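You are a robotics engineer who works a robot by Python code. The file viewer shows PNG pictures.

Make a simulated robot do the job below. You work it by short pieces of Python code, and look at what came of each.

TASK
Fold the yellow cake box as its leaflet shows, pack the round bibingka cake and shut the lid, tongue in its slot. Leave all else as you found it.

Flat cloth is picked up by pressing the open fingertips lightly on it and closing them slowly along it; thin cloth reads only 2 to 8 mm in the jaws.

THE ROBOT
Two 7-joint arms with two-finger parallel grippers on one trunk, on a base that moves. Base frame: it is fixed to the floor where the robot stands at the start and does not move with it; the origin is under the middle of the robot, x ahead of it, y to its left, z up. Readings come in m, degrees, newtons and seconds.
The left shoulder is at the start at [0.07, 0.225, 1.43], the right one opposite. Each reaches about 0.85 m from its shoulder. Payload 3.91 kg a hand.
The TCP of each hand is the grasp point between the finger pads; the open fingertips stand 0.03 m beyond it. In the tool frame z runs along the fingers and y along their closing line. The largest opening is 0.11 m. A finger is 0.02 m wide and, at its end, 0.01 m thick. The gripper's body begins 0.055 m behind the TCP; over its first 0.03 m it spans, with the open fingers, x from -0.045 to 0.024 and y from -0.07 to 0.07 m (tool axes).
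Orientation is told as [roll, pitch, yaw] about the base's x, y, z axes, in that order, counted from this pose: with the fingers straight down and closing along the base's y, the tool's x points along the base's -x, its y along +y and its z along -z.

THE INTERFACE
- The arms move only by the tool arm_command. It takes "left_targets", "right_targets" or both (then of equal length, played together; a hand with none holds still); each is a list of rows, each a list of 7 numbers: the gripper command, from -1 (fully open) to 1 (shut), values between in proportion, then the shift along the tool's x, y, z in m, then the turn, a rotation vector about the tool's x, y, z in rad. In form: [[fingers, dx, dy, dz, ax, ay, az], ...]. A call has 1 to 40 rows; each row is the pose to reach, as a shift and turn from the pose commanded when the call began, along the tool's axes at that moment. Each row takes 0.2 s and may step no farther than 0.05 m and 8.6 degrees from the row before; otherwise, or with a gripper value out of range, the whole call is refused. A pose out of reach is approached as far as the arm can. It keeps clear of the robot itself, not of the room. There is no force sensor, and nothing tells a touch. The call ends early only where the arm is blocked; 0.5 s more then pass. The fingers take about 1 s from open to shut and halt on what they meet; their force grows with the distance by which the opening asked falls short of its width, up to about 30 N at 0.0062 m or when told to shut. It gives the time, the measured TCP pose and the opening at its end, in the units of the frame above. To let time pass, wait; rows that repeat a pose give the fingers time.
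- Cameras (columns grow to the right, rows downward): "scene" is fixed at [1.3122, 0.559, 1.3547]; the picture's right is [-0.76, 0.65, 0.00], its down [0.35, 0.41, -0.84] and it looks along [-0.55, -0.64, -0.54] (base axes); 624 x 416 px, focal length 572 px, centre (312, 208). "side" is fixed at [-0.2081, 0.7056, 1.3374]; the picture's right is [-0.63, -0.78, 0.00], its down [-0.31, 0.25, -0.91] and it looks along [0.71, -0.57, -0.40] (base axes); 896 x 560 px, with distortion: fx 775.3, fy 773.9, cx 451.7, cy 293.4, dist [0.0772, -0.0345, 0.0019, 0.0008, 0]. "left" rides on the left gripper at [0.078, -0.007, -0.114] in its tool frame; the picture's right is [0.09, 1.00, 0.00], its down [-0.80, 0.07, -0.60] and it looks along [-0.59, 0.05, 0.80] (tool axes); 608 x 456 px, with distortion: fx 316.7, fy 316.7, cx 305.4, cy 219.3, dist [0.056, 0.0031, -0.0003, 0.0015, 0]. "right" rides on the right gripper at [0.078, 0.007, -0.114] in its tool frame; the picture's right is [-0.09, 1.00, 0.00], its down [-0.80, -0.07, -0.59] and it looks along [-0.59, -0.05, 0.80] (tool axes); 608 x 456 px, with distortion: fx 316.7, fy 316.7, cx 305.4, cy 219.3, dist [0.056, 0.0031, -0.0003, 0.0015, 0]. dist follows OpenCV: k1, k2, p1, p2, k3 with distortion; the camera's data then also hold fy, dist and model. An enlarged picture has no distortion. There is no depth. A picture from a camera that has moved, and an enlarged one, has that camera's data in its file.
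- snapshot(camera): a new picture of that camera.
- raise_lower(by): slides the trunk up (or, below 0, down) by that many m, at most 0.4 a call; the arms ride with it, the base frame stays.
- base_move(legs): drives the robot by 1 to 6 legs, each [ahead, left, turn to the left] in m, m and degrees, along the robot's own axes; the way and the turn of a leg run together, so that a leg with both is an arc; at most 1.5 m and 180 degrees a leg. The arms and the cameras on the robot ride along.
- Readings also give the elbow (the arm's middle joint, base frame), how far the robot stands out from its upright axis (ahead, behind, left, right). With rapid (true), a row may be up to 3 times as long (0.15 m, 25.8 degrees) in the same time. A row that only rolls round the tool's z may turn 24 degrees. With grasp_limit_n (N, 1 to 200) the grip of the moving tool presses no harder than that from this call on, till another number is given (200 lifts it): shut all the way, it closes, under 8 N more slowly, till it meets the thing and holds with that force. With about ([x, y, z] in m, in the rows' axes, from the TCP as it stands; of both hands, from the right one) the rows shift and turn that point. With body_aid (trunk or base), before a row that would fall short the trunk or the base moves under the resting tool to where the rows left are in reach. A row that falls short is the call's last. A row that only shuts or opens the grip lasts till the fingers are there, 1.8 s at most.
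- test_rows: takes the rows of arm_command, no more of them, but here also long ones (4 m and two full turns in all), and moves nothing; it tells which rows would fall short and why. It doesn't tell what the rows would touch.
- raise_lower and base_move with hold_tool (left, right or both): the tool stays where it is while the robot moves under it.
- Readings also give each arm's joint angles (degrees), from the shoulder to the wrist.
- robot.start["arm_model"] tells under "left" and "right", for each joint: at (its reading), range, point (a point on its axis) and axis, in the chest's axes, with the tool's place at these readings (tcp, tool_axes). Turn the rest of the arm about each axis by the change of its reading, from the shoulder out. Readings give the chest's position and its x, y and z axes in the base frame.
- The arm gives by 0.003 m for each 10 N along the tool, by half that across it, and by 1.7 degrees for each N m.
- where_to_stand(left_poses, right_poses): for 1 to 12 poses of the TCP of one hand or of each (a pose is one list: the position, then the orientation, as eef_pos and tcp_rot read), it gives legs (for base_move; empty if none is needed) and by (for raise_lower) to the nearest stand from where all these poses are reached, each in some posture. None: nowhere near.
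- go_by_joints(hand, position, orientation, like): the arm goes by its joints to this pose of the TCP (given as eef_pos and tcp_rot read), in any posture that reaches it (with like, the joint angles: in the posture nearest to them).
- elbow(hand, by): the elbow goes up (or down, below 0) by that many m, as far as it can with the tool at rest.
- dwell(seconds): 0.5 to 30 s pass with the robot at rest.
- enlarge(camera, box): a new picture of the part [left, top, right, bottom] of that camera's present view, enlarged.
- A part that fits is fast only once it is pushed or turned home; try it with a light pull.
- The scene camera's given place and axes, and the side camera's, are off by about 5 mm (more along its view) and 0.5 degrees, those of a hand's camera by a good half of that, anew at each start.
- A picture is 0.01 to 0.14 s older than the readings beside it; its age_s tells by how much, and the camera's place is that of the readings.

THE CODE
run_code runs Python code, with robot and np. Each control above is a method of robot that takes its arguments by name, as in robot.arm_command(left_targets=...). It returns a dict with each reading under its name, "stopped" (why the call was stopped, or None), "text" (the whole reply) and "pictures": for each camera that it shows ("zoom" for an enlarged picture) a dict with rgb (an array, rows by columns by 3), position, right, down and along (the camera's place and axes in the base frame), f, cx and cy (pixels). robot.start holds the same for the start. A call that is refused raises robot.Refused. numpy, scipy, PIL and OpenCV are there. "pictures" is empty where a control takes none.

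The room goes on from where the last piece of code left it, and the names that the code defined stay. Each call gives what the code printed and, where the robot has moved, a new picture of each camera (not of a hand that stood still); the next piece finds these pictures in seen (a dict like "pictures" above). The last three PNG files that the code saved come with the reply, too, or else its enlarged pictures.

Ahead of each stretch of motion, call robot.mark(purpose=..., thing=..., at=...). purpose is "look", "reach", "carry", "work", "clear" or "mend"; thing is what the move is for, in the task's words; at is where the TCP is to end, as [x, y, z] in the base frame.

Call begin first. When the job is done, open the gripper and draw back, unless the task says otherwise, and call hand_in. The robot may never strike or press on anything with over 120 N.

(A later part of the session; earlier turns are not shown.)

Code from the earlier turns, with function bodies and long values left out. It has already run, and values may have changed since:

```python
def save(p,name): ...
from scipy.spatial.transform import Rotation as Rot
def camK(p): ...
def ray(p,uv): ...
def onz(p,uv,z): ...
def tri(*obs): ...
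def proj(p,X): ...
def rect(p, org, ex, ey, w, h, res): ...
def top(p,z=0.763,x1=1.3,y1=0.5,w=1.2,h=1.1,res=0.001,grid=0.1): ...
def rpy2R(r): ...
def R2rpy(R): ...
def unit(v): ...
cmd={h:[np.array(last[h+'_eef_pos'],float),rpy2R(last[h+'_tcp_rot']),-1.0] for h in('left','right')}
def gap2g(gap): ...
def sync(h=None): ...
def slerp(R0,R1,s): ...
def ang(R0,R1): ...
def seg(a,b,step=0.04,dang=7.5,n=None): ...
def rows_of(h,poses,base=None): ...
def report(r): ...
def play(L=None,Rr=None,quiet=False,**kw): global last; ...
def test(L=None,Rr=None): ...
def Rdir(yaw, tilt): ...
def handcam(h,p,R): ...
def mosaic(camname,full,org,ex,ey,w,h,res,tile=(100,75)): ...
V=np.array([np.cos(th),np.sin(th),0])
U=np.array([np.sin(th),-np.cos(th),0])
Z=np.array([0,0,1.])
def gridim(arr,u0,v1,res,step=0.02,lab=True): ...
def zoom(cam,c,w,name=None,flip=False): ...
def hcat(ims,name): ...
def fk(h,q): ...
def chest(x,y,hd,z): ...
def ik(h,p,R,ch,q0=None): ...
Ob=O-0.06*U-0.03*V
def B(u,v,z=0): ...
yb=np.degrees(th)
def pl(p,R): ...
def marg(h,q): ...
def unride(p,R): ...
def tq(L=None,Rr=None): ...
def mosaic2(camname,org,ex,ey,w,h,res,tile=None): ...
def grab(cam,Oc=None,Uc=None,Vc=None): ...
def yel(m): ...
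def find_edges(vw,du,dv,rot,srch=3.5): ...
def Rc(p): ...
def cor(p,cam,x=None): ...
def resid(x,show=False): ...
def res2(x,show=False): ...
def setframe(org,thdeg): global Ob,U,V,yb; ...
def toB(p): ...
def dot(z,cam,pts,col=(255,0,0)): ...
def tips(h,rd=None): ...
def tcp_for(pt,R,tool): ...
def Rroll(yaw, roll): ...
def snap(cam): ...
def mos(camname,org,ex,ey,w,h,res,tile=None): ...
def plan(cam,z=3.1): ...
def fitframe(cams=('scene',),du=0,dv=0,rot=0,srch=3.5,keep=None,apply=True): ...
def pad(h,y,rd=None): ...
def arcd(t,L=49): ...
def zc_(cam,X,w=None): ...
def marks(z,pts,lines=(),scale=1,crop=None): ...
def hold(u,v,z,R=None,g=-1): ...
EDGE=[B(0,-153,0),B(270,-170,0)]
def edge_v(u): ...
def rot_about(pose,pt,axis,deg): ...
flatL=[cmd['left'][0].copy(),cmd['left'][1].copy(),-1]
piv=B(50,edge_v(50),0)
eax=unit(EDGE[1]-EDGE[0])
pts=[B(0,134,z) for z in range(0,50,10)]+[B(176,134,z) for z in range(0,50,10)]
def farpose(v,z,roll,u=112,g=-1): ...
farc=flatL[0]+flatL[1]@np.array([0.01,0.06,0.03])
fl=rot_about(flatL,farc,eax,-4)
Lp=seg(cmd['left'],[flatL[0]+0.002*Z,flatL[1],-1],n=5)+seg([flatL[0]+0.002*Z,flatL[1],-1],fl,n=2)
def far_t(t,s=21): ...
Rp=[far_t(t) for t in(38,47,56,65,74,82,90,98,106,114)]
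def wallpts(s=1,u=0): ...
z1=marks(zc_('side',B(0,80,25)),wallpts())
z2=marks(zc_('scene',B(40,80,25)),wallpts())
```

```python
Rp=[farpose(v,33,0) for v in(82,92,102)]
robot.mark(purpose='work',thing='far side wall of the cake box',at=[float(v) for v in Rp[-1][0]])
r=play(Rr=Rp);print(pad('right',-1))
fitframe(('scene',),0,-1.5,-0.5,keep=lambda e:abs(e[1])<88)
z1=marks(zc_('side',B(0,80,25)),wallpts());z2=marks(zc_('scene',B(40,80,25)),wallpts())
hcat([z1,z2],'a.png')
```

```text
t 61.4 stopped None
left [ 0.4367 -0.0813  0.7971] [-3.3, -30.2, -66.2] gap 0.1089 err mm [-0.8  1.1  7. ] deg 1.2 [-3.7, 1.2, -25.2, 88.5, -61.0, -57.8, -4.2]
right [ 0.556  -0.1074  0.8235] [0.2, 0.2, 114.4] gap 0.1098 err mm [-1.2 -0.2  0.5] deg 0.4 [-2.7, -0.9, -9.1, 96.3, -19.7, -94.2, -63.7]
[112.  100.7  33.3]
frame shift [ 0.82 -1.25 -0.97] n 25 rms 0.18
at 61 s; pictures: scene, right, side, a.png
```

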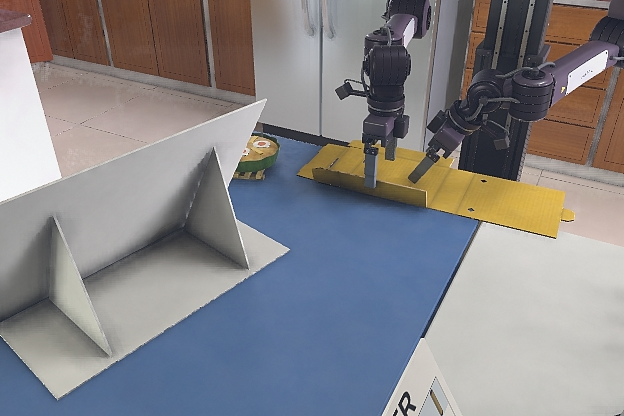

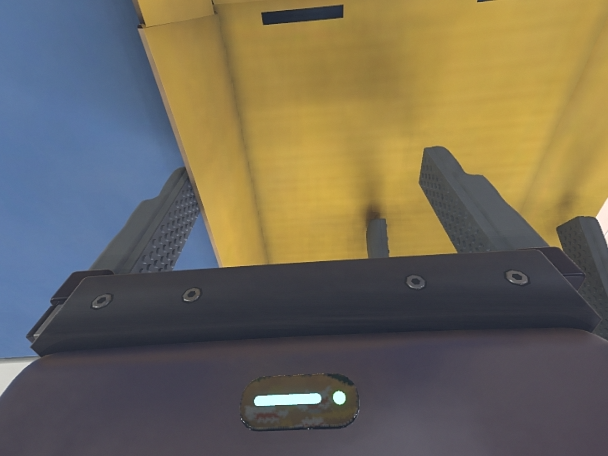

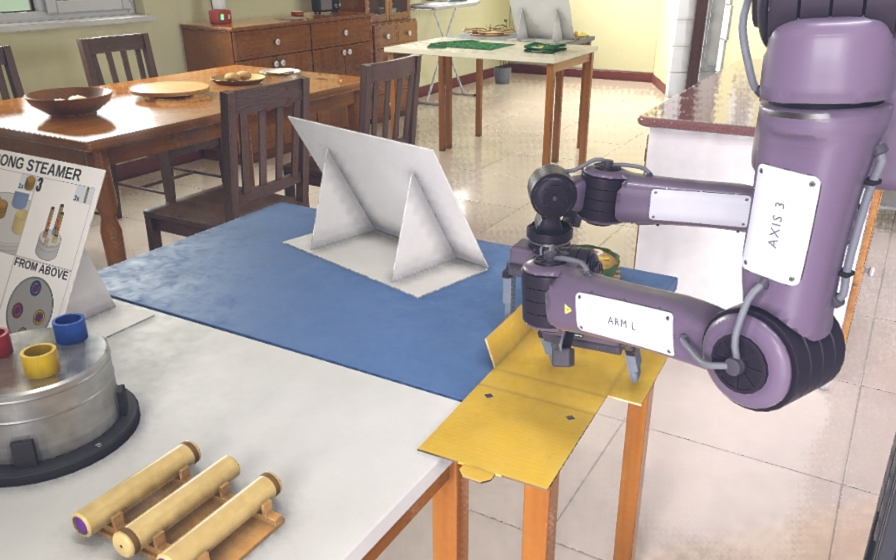

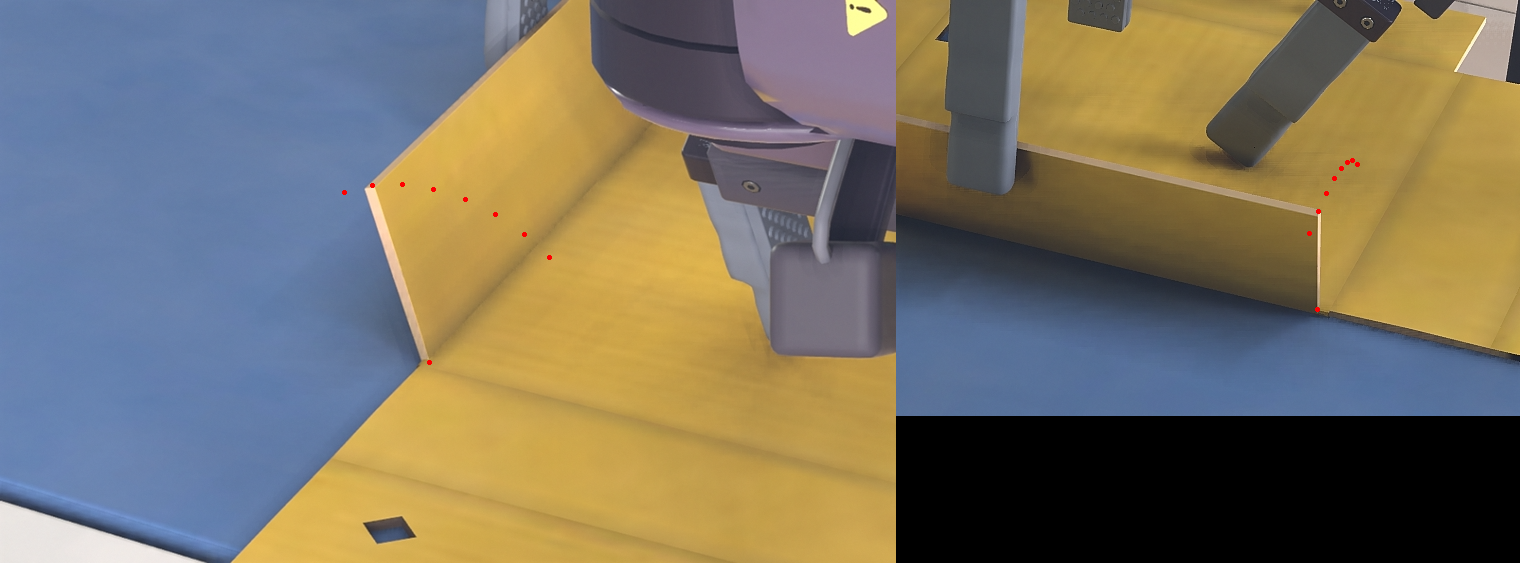

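```python
Rp=[farpose(v,z,0) for v,z in((110,30),(119,27))]
robot.mark(purpose='work',thing='far side wall of the cake box',at=[float(v) for v in Rp[-1][0]])
r=play(Rr=Rp);print(pad('right',-1))
def wallpts(s=1,u=0,a0=40,a1=151): return [B(u,s*(85.5+48.5*np.cos(a)),1.5+48.5*np.sin(a)) for a in np.radians(np.arange(a0,a1,10))]+[B(u,s*85.5,1.5)]
z1=marks(zc_('side',B(0,80,25)),wallpts());z2=marks(zc_('right',B(112,112,35),150),[])
hcat([z1,z2],'a.png')
```

```text
t 62.3 stopped None
left [ 0.4367 -0.0814  0.7971] [-3.3, -30.2, -66.2] gap 0.109 err mm [-0.8  1.   7. ] deg 1.2 [-3.7, 1.2, -25.2, 88.5, -61.1, -57.8, -4.2]
right [ 0.5707 -0.1024  0.817 ] [0.4, 0.1, 113.5] gap 0.1098 err mm [ 0.2  0.8 -0. ] deg 0.4 [0.1, -1.0, -8.9, 92.5, -19.2, -93.2, -63.5]
[111.6 119.1  26.6]
at 62 s; pictures: scene, right, side, a.png
```

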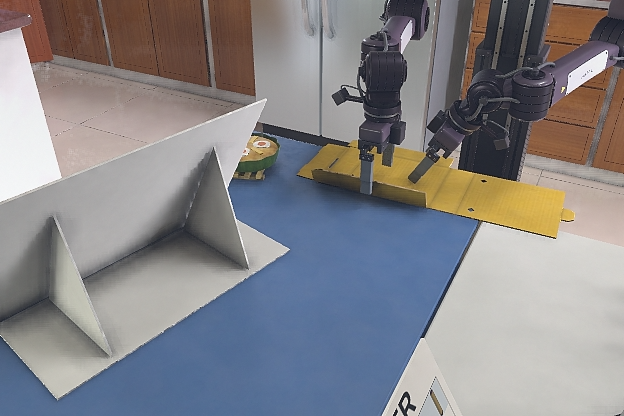

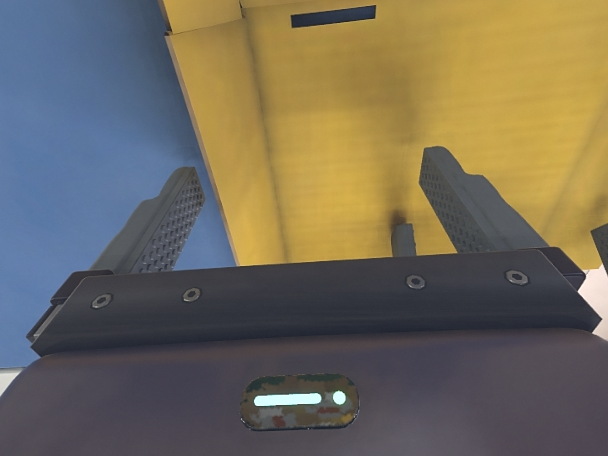

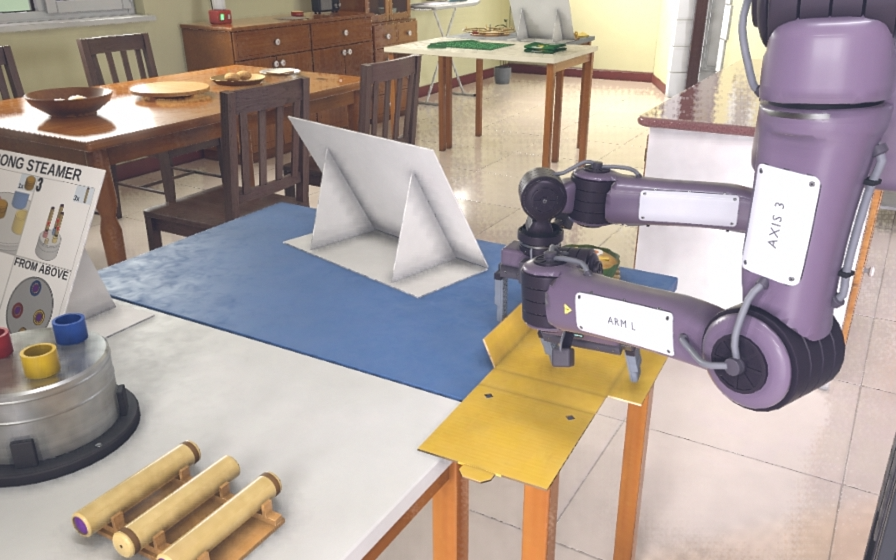

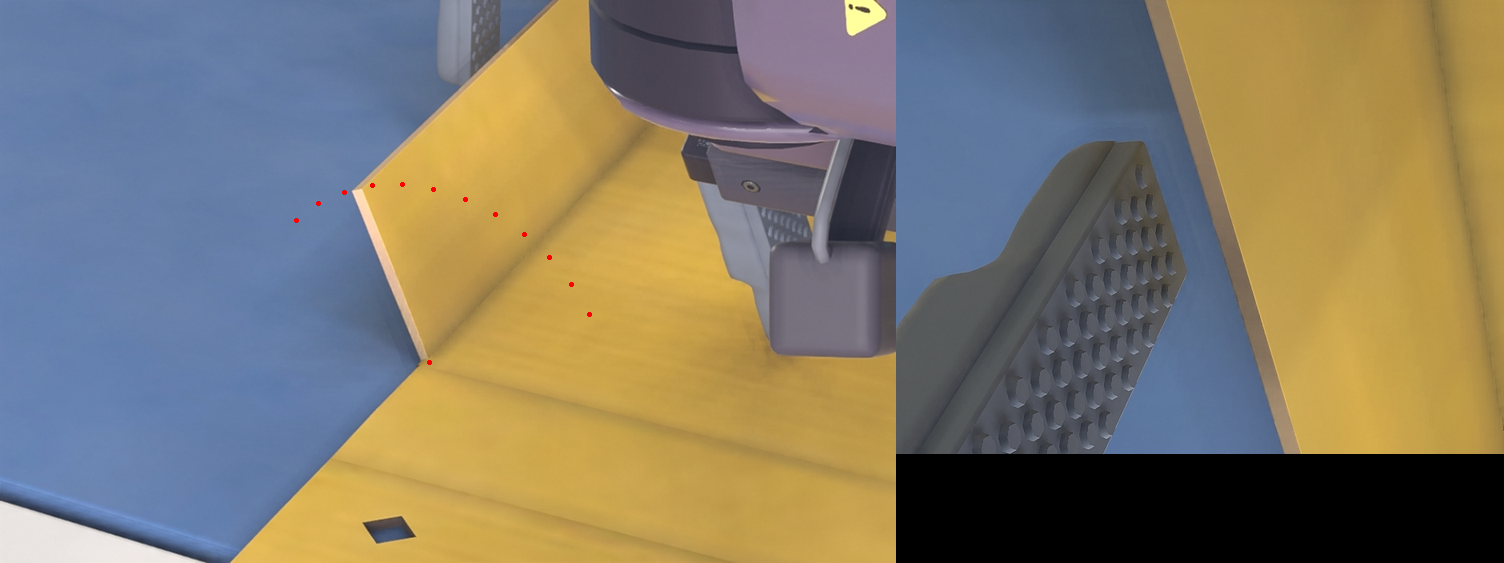

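```python
HV=86.5
def far_r(t,r_=39):
    a=np.radians(t);return farpose(HV+r_*np.cos(a)+1.5*np.sin(a),1.5+r_*np.sin(a)-1.5*np.cos(a),0)
Rp=[farpose(108,33,0),farpose(98,37,0)]+[far_r(t) for t in(90,102,114,126,134,138)]
Lp=seg(cmd['left'],[cmd['left'][0]-0.002*Z,cmd['left'][1],-1],n=2)
print(tq(Lp+[Lp[-1]]*6,Rp))
robot.mark(purpose='work',thing='far side wall of the cake box',at=[float(v) for v in Rp[-1][0]])
r=play(Lp,Rp);print(pad('right',-1))
def wallpts(s=1,u=0,a0=60,a1=151): return [B(u,s*(HV+47.5*np.cos(a)),1.5+47.5*np.sin(a)) for a in np.radians(np.arange(a0,a1,10))]+[B(u,s*HV,1.5)]
z1=marks(zc_('side',B(0,80,25)),wallpts())
Rp=[far_r(t,41) for t in(125,108,92)]+[farpose(97,47,0),farpose(102,58,0)]
robot.mark(purpose='clear',thing='far side wall of the cake box',at=[float(v) for v in Rp[-1][0]])
r=play(Rr=Rp);print(pad('right',-1))
z2=marks(zc_('side',B(0,80,25)),wallpts())
hcat([z1,z2],'a.png')
```

```text
every row is in reach
t 64.1 stopped None
left [ 0.4367 -0.0814  0.7967] [-2.9, -30.3, -66.4] gap 0.1089 err mm [-0.8  1.   8.6] deg 1.6 [-3.7, 1.5, -25.5, 88.6, -60.3, -57.4, -4.6]
right [ 0.5171 -0.1258  0.8218] [-0.5, 0.0, 113.4] gap 0.1098 err mm [1.9 1.6 3.1] deg 0.6 [-11.0, 1.1, -10.2, 104.2, -20.0, -92.8, -61.4]
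[111.5  61.1  32.3]
t 66.2 stopped None
left [ 0.4369 -0.0814  0.7967] [-2.9, -30.3, -66.4] gap 0.1089 err mm [-0.6  1.   8.6] deg 1.6 [-3.7, 1.5, -25.5, 88.5, -60.3, -57.3, -4.7]
right [ 0.555  -0.1105  0.8484] [0.3, 0.1, 113.5] gap 0.1098 err mm [ 0.  -0.5  0.4] deg 0.4 [-3.2, -1.1, -10.1, 100.6, -12.6, -98.2, -69.1]
[112.7 101.6  58.1]
at 66 s; pictures: scene, right, side, a.png
```

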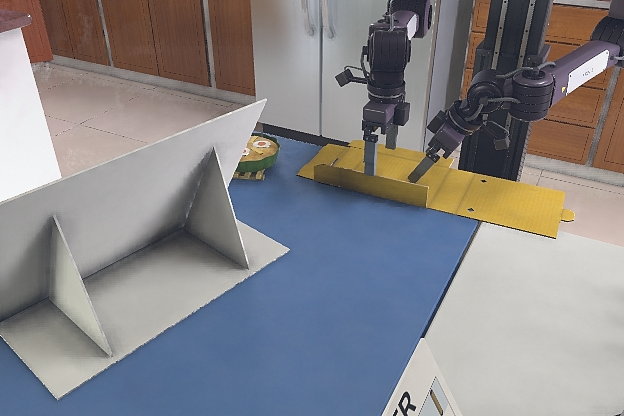

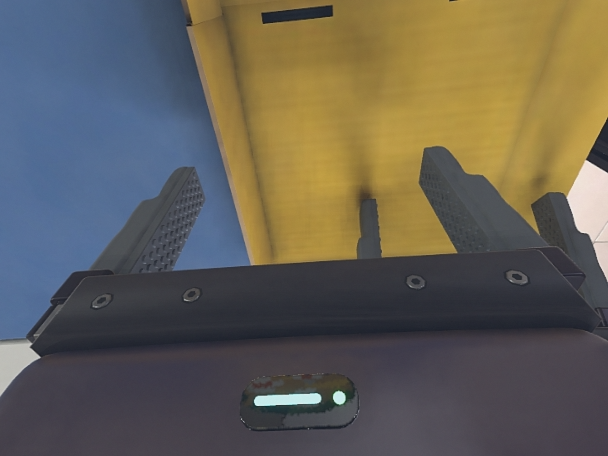

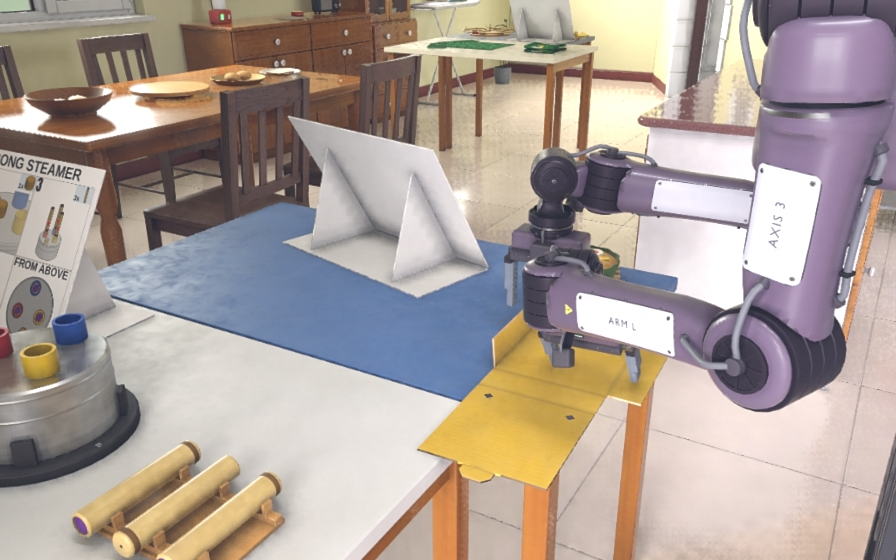

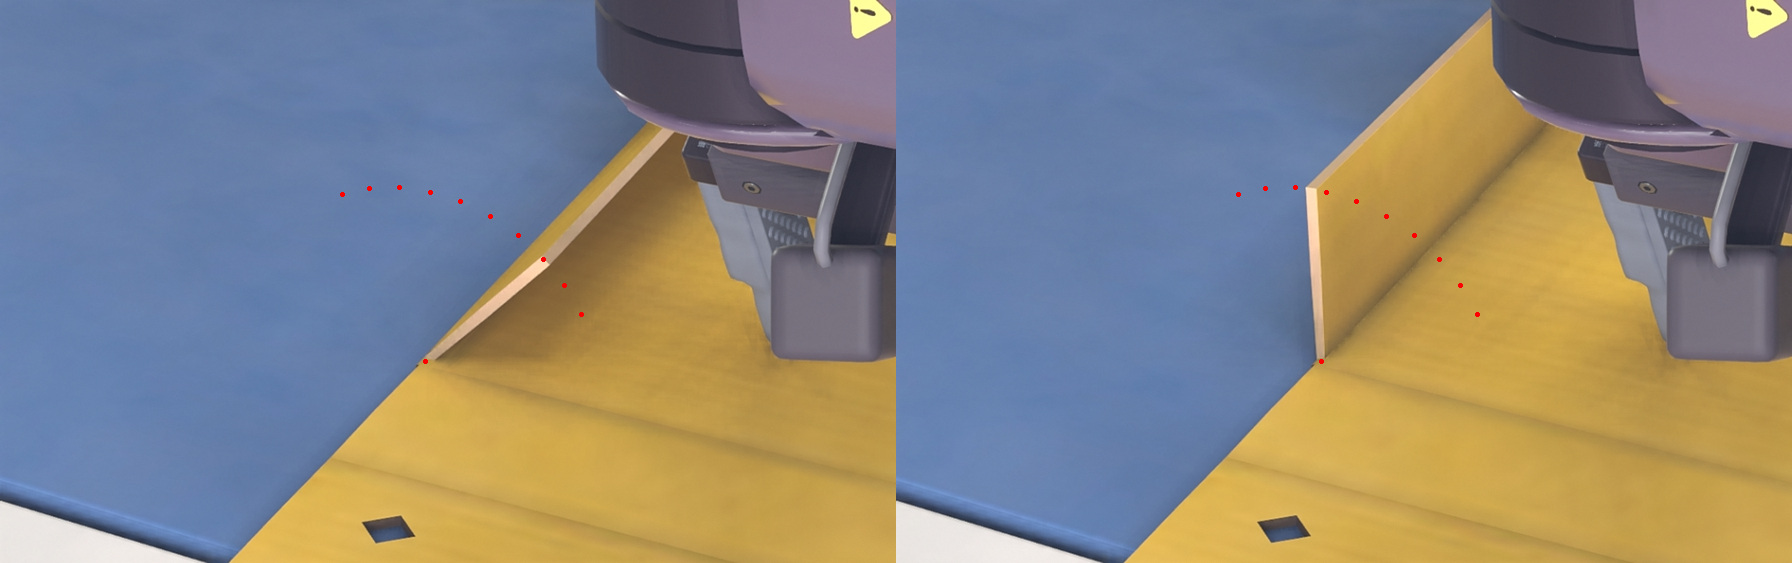

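```python
def nearpose(v,z,roll,u=120,g=-1):
    R=Rroll(yb+90,roll);return [tcp_for(B(u,-v,z),R,(0,55,30)),R,g]
def near_t(t):
    a=np.radians(t);roll=np.interp(t,[0,30,90],[35,28,0]);s=np.interp(t,[0,30,90],[28,21,13]);q=np.radians(roll)
    return nearpose(HV+47.5*np.cos(a)+1.5*np.sin(a)-s*np.sin(q),1.5+47.5*np.sin(a)-1.5*np.cos(a)-s*np.cos(q),roll)
def near_r(t,r_=39):
    a=np.radians(t);return nearpose(HV+r_*np.cos(a)+1.5*np.sin(a),1.5+r_*np.sin(a)-1.5*np.cos(a),0)
def chain(start,wps,step=0.04,dang=7.5):
    out=[];a=start
    for w in wps:
        n=None
        if len(w)==4: n=w[3];w=w[:3]
        out+=seg(a,w,step,dang,n);a=w
    return out
RH=Rdir(yb-90,30);gH=gap2g(0.07)
c0=cmd['left']
Lp=[[c0[0]+0.010*Z,c0[1],-1],[c0[0]+0.02*Z,c0[1],-1]]
Lp+=chain(Lp[-1],[hold(52,8,13,RH,gH)+[4],hold(52,8,3,RH,gH)+[2],hold(52,8,-4,RH,gH)+[2]])
Rp=chain(cmd['right'],[nearpose(40,62,2)+[2],nearpose(115,45,17)+[3],nearpose(142,8,33)+[3],nearpose(136,-22,35)+[2],nearpose(122,-25,35)+[1]])
fold=[near_t(t) for t in(5,14,23,32,42,52,62,72,82,90)]+[near_r(t) for t in(102,114,126,135,141,144)]
n=len(Rp+fold)
print(len(Lp),len(Rp),tq(Lp+[Lp[-1]]*(n-len(Lp)),Rp+fold))
```

```text
10 11 every row is in reach
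at 66 s; pictures: scene, side
```

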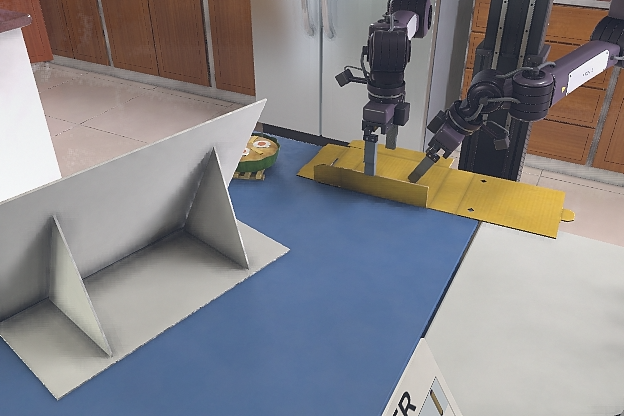

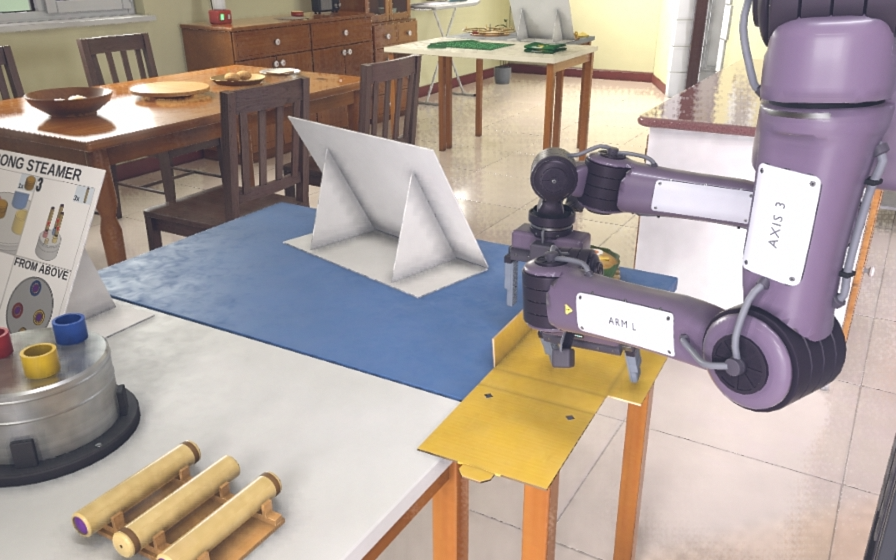

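```python
for k in range(2,len(Lp)): Lp[k][2]=gH
robot.mark(purpose='reach',thing='near side wall of the cake box',at=[float(v) for v in Rp[-1][0]])
r=play(Lp,Rp);print(pad('right',1))
fitframe(('scene',),0,0,0,keep=lambda e:abs(e[1])<88)
hcat([marks(zc_('side',B(60,-110,0),220),[B(0,-134,3),B(176,-134,3)]),marks(zc_('left',B(100,-110,0),260),[B(0,-134,3),B(176,-134,3)])],'a.png')
```

```text
t 68.8 stopped None
left [ 0.4918 -0.0643  0.7939] [0.0, -30.4, -66.5] gap 0.0701 err mm [-0.8  0.6  6.9] deg 0.4 [4.5, 0.3, -25.8, 80.2, -56.7, -54.7, -7.4]
right [ 0.4298 -0.1729  0.7917] [-34.8, 0.3, 113.4] gap 0.1098 err mm [0.9 1.1 0.6] deg 0.4 [-12.5, 45.9, -67.3, 114.3, 45.2, -46.6, -55.8]
[ 119.6 -120.9  -24.3]
frame shift [-0.15  0.88 -0.08] n 53 rms 0.3
at 69 s; pictures: scene, right, left, side, a.png
```

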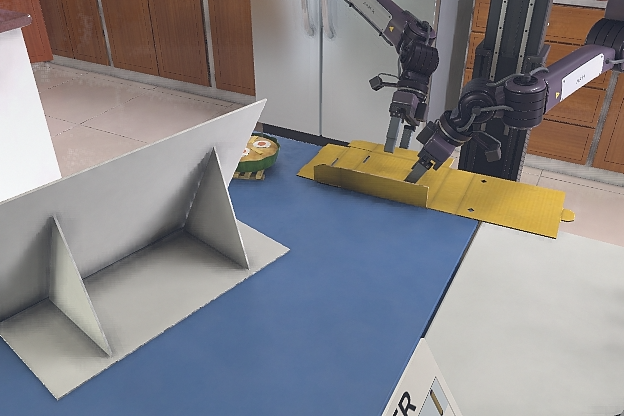

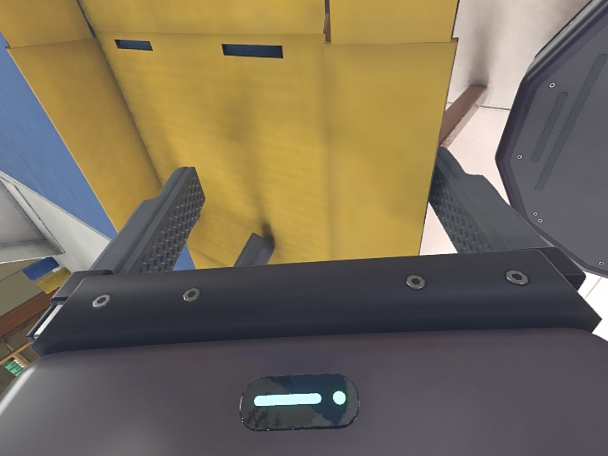

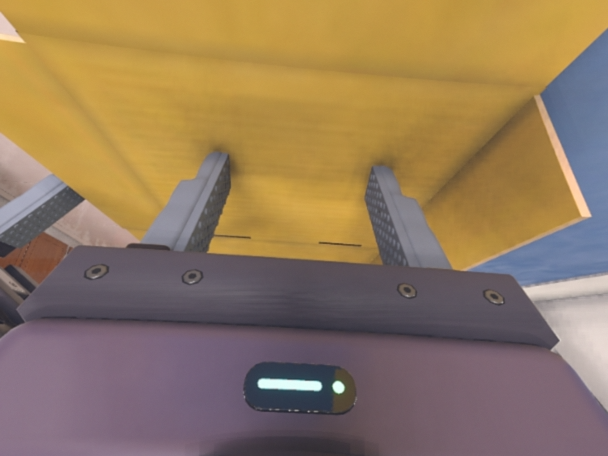

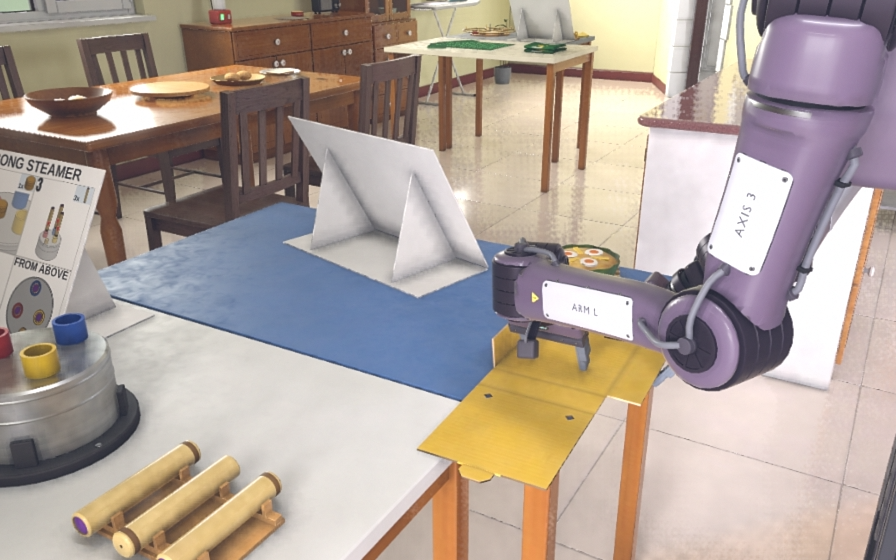

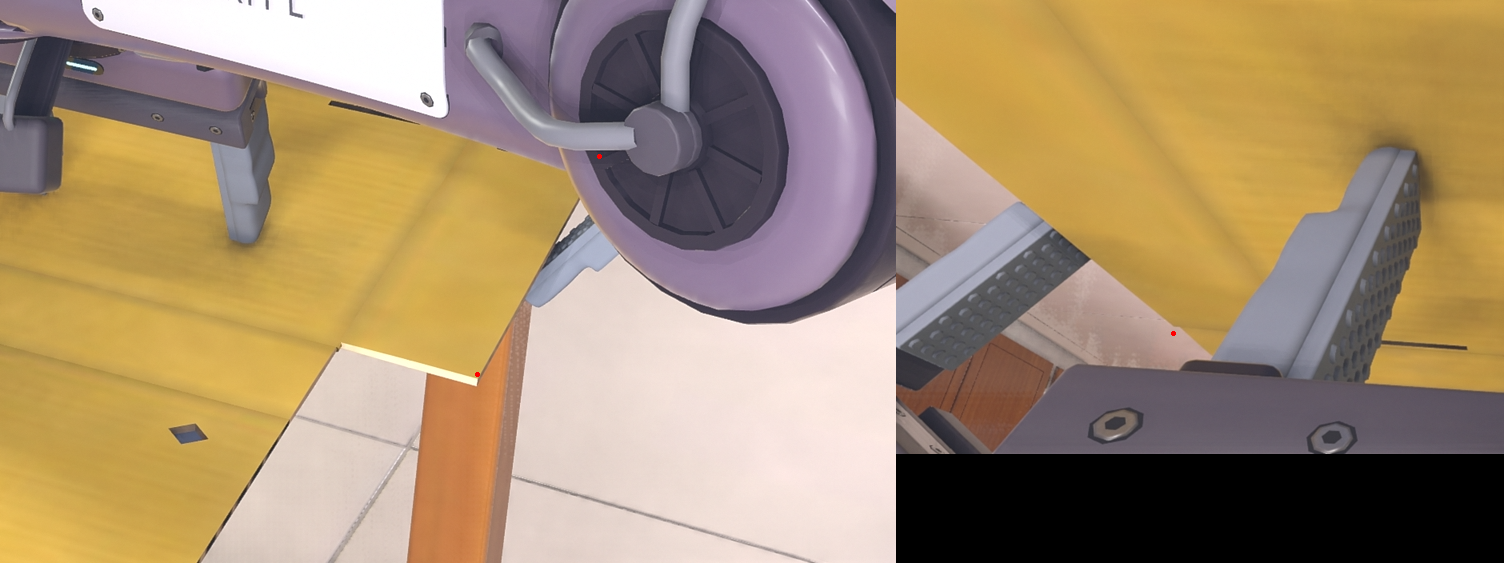

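```python
fold=[near_t(t) for t in(5,14,23,32,42,52,62,72,82,90)]+[near_r(t) for t in(102,114,126,135,140,142)]
print(tq(Rr=fold))
robot.mark(purpose='work',thing='near side wall of the cake box',at=[float(v) for v in fold[-1][0]])
r=play(Rr=fold);print(pad('right',1))
z1=marks(zc_('side',B(0,-80,25)),wallpts(-1))
Rp=[near_r(t,41) for t in(127,110,94)]+[nearpose(97,47,0),nearpose(100,58,0)]
robot.mark(purpose='clear',thing='near side wall of the cake box',at=[float(v) for v in Rp[-1][0]])
r=play(Rr=Rp);print(pad('right',1))
z2=marks(zc_('side',B(0,0,25),200),wallpts(-1)+wallpts(1))
hcat([z1,z2],'a.png')
```

```text
every row is in reach
t 72.5 stopped None
left [ 0.4946 -0.0647  0.7928] [0.2, -30.6, -66.2] gap 0.07 err mm [2.  0.2 5.8] deg 0.7 [4.6, 0.3, -25.8, 80.0, -56.1, -54.4, -7.6]
right [ 0.5132 -0.1378  0.8178] [1.1, 0.4, 113.5] gap 0.1098 err mm [-1.  -1.4  1.1] deg 1.2 [-11.4, -0.3, -6.4, 103.7, -29.2, -93.9, -56.2]
[121.  -58.6  28.9]
t 74.0 stopped None
left [ 0.4946 -0.0647  0.7928] [0.2, -30.6, -66.2] gap 0.07 err mm [2.  0.2 5.8] deg 0.7 [4.6, 0.3, -25.8, 80.1, -56.2, -54.4, -7.6]
right [ 0.4756 -0.1534  0.8487] [0.3, 0.2, 113.3] gap 0.1098 err mm [1.1 0.4 0.7] deg 0.5 [-20.2, -1.1, -6.0, 115.5, -30.2, -96.6, -56.0]
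[120.  -98.9  59. ]
at 74 s; pictures: scene, right, left, side, a.png
```

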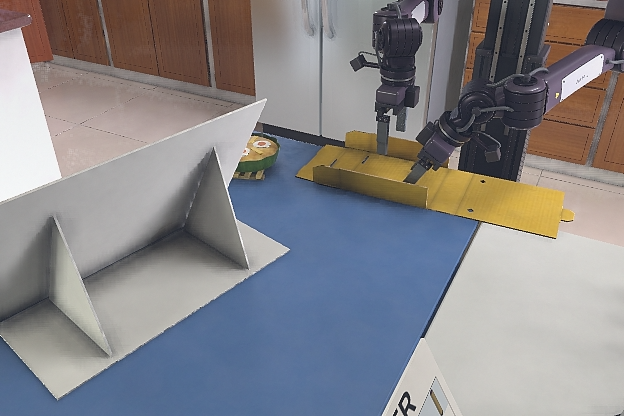

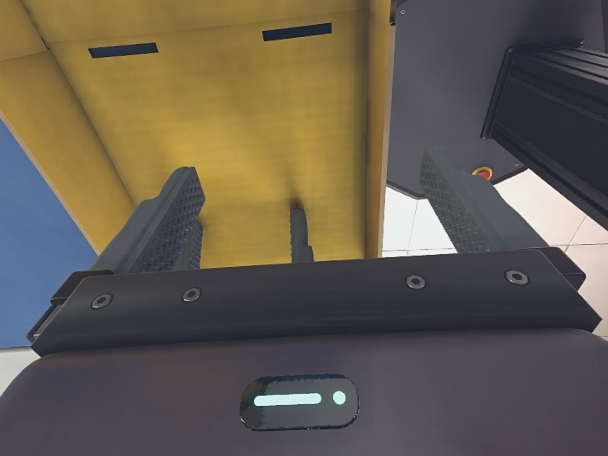

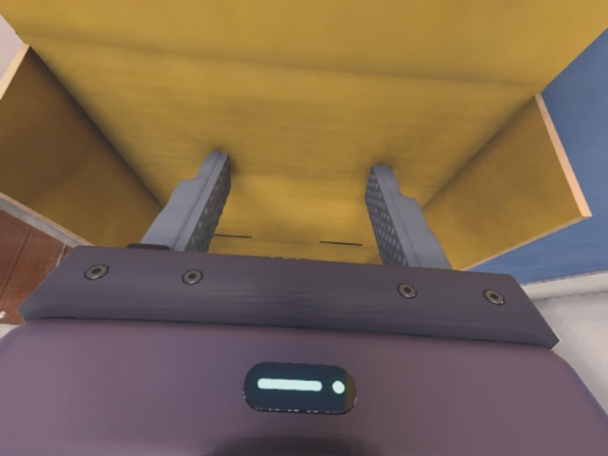

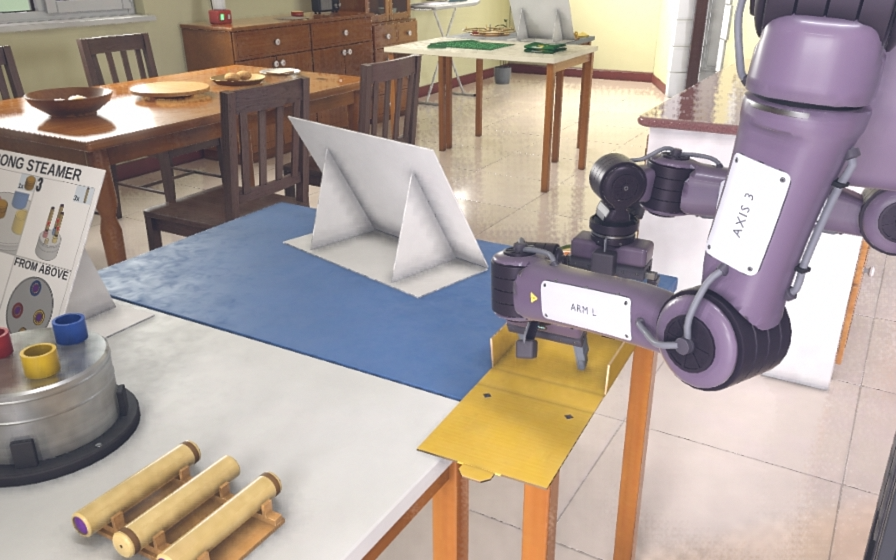

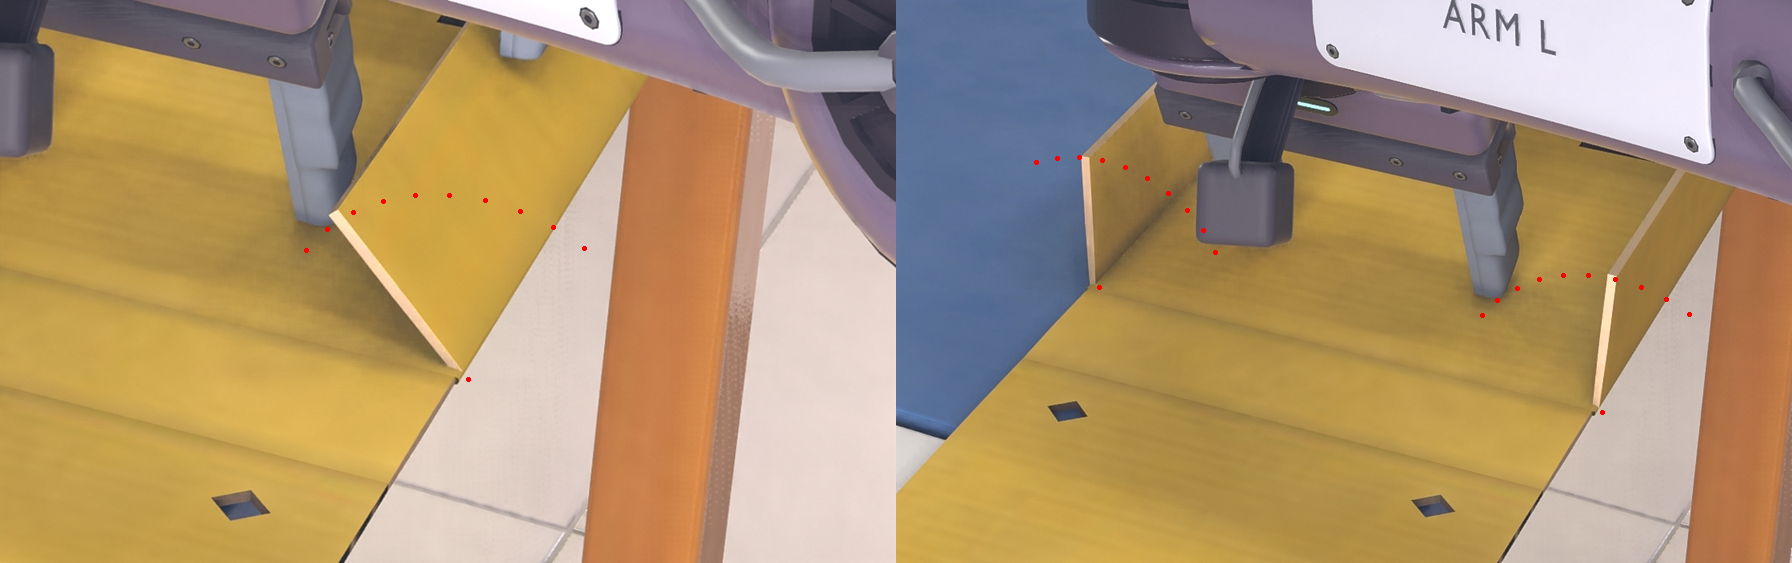

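```python
fitframe(('scene',),0,2.5,0.5,keep=lambda e:abs(e[1])<88)
def model(a):
    d=dict(far=90,near=90,efar=0,enear=0,front=0,rim=0,inner=0,back=0,lid=0,tongue=0);d.update(a);P={}
    for s,n in((1,'far'),(-1,'near')):
        t=np.radians(d[n]);up=np.array([0,s*np.cos(t),np.sin(t)]);inn=np.array([0,-s*np.sin(t),np.cos(t)]);h=np.array([0,s*HV,1.5]);e=np.array([1.,0,0])
        P[n]=[h,h+176*e,h+176*e+47.5*up,h+47.5*up]
        f=np.radians(d['e'+n]);dd=np.cos(f)*e+np.sin(f)*inn;o=h+176.3*e
        P['e'+n]=[o+2.5*up,o+2.5*up+59.7*dd,o+35.5*up+59.7*dd,o+45.7*up+40*dd,o+45.7*up]
    def D(t,sg=1): return np.array([sg*np.cos(np.radians(t)),0,np.sin(np.radians(t))])
    y=np.array([0,1.,0]);o=np.array([179,0,1.5]);t=d['front'];o1=o+49*D(t);t+=d['rim'];o2=o1+6*D(t);t+=d['inner'];o3=o2+46.2*D(t);o4=o2+49.1*D(t)
    P['front']=[o+87.5*y,o1+87.5*y,o1-87.5*y,o-87.5*y];P['rim']=[o1+83.5*y,o2+83.5*y,o2-83.5*y,o1-83.5*y]
    P['inner']=[o2+83.5*y,o3+80.5*y,o3+64*y,o4+62.5*y,o4+32*y,o3+30.5*y,o3-30.5*y,o4-32*y,o4-62.5*y,o3-64*y,o3-80.5*y,o2-83.5*y]
    o=np.array([-2,0,1.5]);t=d['back'];o1=o+53*D(t,-1);t+=d['lid'];o2=o1+180*D(t,-1);t+=d['tongue'];o3=o2+13*D(t,-1);o4=o2+23*D(t,-1)
    P['back']=[o+86.3*y,o1+86.3*y,o1-86.3*y,o-86.3*y];P['lid']=[o1+86.3*y,o2+86.3*y,o2-86.3*y,o1-86.3*y]
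    P['tongue']=[o2+21*y,o3+21*y,o4+12*y,o4-12*y,o3-21*y,o2-21*y]
    return P
def wire(z,a,only=None,scale=1,crop=None):
    L=[]
    for k,p in model(a).items():
        if only and k not in only: continue
        L+=[(B(*p[i]),B(*p[(i+1)%len(p)])) for i in range(len(p))]
    return marks(z,[],L,scale,crop)
st=dict(far=86,near=89)
Rv=Rdir(yb,0)
def post(u,v,z,R=None,g=1):
    R=Rv if R is None else R
    return [tcp_for(B(u,v,z),R,(0,0,30)),R,g]
def ear(s,phi,rc=42,z=9,lean=0):
    f=np.radians(phi);d=np.array([np.cos(f),-s*np.sin(f)]);n=np.array([np.sin(f),s*np.cos(f)])
    c=np.array([176.3,s*(HV+lean)])+rc*d+(1.5+14*abs(n[0])+10*abs(n[1]))*n
    return post(c[0],c[1],z)
app=chain(cmd['right'],[post(222,105,62)+[12],post(222,104,9)+[3]])
e1=[ear(1,p,lean=1.5) for p in(8,24,42,60,78,96,112,124,132)]
e1b=[ear(1,p,lean=1.5) for p in(115,95,78)]
mv=chain(e1b[-1],[post(250,-45,10)+[3],post(257,-85,10)+[1],post(250,-104,9)+[1],post(224,-102,9)+[1]])
e2=[ear(-1,p) for p in(8,24,42,60,78,96,112,124,132)]
print(tq(Rr=app+e1+e1b+mv));print(tq(Rr=app[-4:]+e1+e1b+mv+e2))
hcat([wire(zc_('scene',B(130,0,25),170),st),wire(snap('left'),st)],'a.png')
```

```text
frame shift [0.67 2.64 0.66] n 24 rms 0.22
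every row is in reach
every row is in reach
at 74 s; pictures: scene, side, a.png
```

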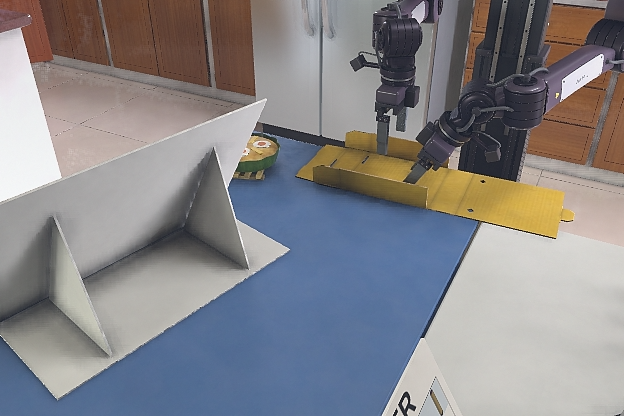

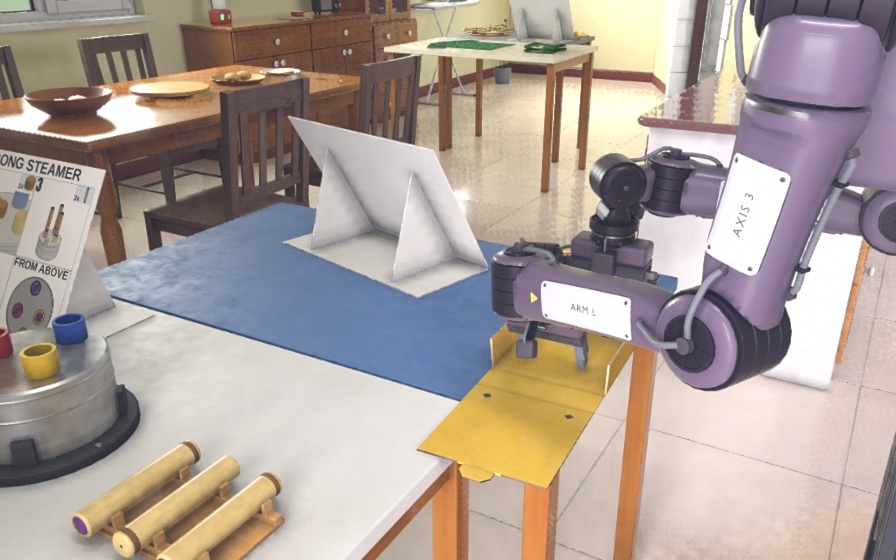

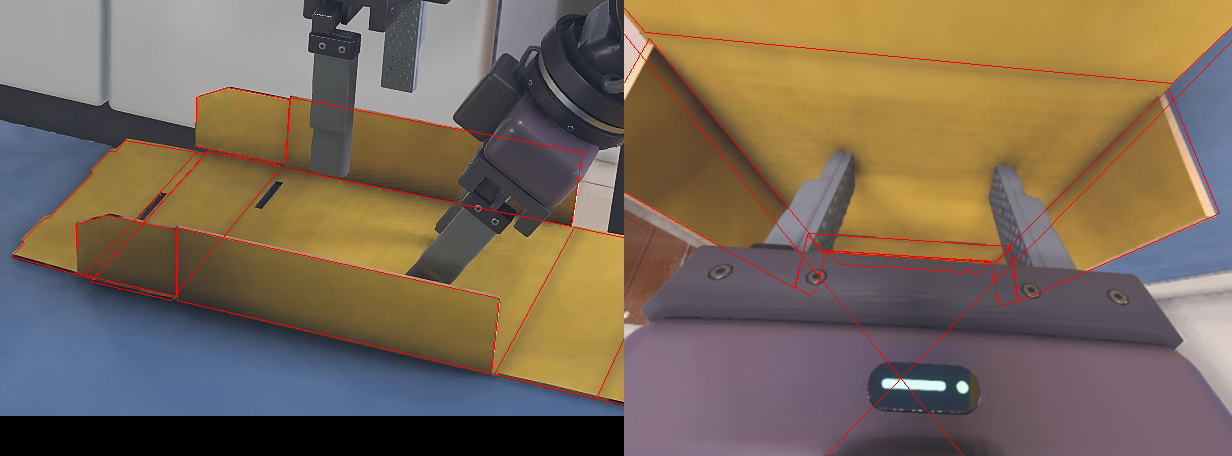

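```python
for k,p in enumerate(app[:12]): p[2]=min(1,-1+2*(k+1)/6)
robot.mark(purpose='reach',thing='far ear of the cake box',at=[float(v) for v in app[-1][0]])
r=play(Rr=app,quiet=True)
robot.mark(purpose='work',thing='far ear of the cake box',at=[float(v) for v in e1[-1][0]])
r=play(Rr=e1)
z1=wire(zc_('scene',B(170,30,25),130),dict(st,efar=132),only=('far','efar'))
robot.mark(purpose='reach',thing='near ear of the cake box',at=[float(v) for v in mv[-1][0]])
r=play(Rr=e1b+mv)
z2=wire(zc_('scene',B(170,30,25),130),dict(st,efar=85),only=('far','efar'))
hcat([z1,z2],'a.png')
```

```text
STOPPED t: 80.7
left_eef_pos: [0.4918, -0.0611, 0.794]
left_tcp_rot: [0.0, -29.8, -66.5]
left_finger_gap: 0.0699
left_joint angles: [4.5, 0.4, -25.4, 80.8, -57.5, -55.5, -6.8]
left_elbow: [0.1326, 0.1071, 1.0136]
right_eef_pos: [0.5957, -0.1856, 0.801]
right_tcp_rot: [0.0, 0.4, 24.2]
right_finger_gap: 0.0001
right_joint angles: [0.2, 0.6, -9.8, 90.3, 48.6, -90.9, -41.0]
right_elbow: [0.2815, -0.3129, 1.0129]
right joints allow a turn about the tool's z of: [240.0, -240.0]
trunk travel left (down, up): [-0.806, 0.134]
robot x, y, heading: [0.112, -0.1384, 22.0]
stands out: [0.486, 0.265, 0.286, 0.282]
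chest position: [0.1168, -0.1396, 1.3101]
chest axes: [[0.9273, 0.3743, -0.0032], [-0.3743, 0.9273, 0.0009], [0.0033, 0.0004, 1.0]]
stopped in row 8 (left hand): the arm was blocked; the commanded pose is now the measured one
t 80.7 stopped stopped in row 8 (left hand): the arm was blocked; the commanded pose is now the measured one
left [ 0.4918 -0.0611  0.794 ] [0.0, -29.8, -66.5] gap 0.0699 err mm [-0.8  3.8  7. ] deg 0.3 [4.5, 0.4, -25.4, 80.8, -57.5, -55.5, -6.8]
right [ 0.5957 -0.1856  0.801 ] [0.0, 0.4, 24.2] gap 0.0001 err mm [ 18.4 -30.7   2. ] deg 0.4 [0.2, 0.6, -9.8, 90.3, 48.6, -90.9, -41.0]
t 83.0 stopped None
left [ 0.4924 -0.0609  0.7945] [-0.1, -29.9, -66.5] gap 0.07 err mm [-0.2  4.   7.5] deg 0.2 [4.6, 0.3, -25.4, 80.5, -57.5, -55.4, -6.9]
right [ 0.4876 -0.3021  0.8025] [-0.6, 0.0, 24.1] gap 0.0001 err mm [ 18.3 -30.6   3.5] deg 0.6 [-26.2, -4.9, 4.7, 113.6, 44.1, -85.9, -52.6]
at 83 s; pictures: scene, right, side, a.png
```

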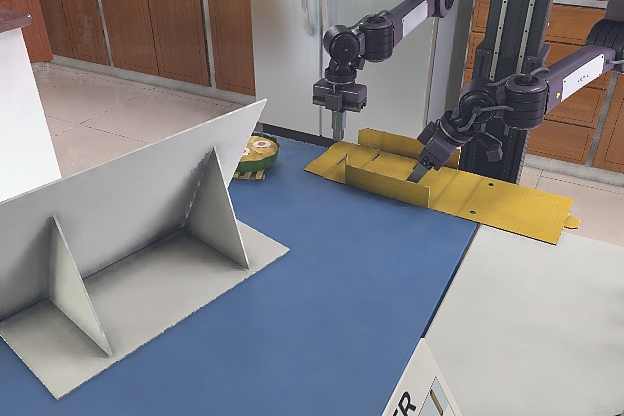

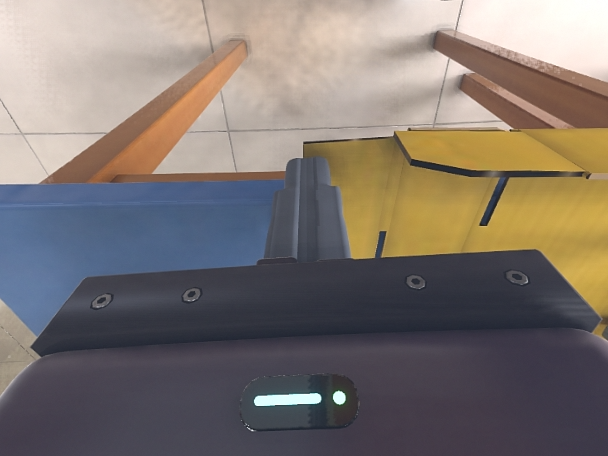

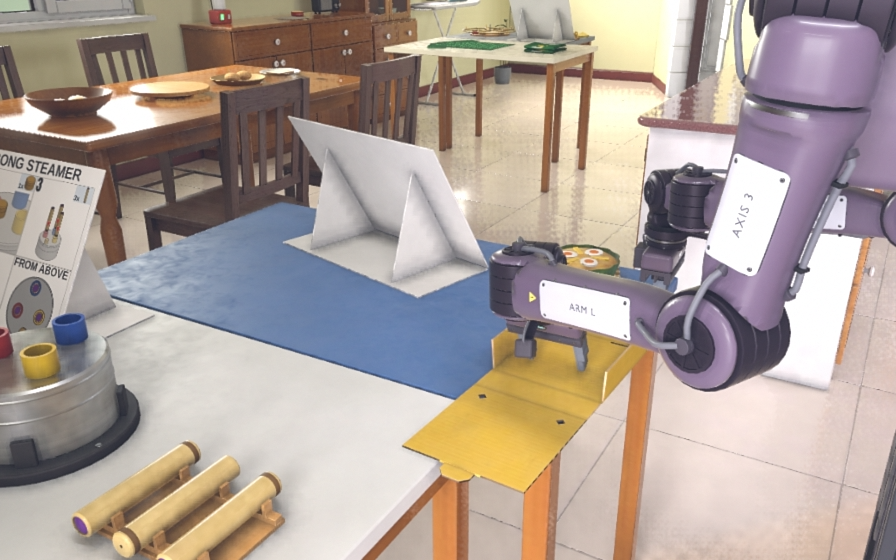

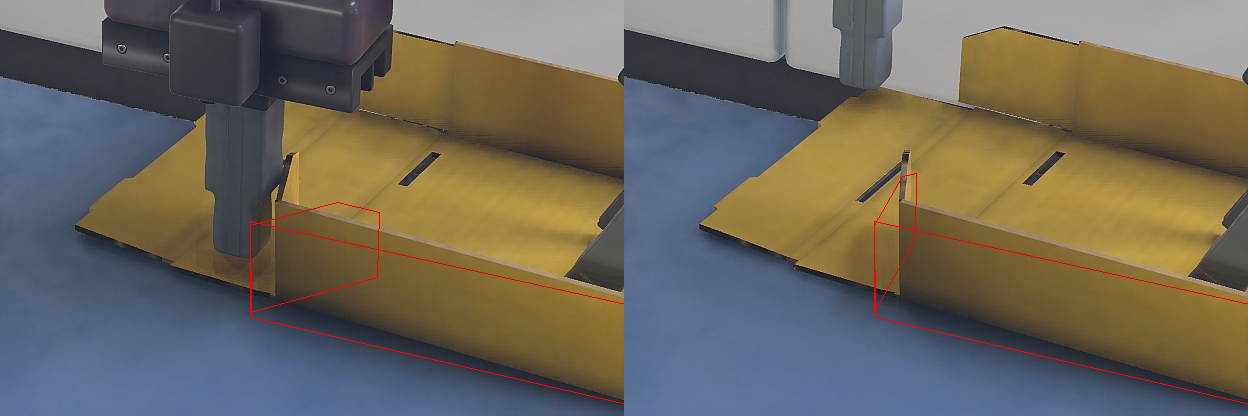

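```python
sync()
class Stop(Exception): pass
_play=play
def play(L=None,Rr=None,**kw):
    r=_play(L,Rr,**kw)
    if r['stopped']:
        sync(); raise Stop(r['stopped'])
    return r
m=mos('scene',B(-280,160,3),U,-V,0.6,0.32,0.0004);gridim(m,-0.28,0.16,0.0004).save('a.png')
hcat([zc_('scene',B(170,40,20))['rgb'],zc_('right',B(170,30,20),200)['rgb']],'b.png')
hcat([snap('left')['rgb'],zc_('left',B(170,50,10),110)['rgb']],'c.png')
```

```text
at 83 s; pictures: a.png, b.png, c.png
```

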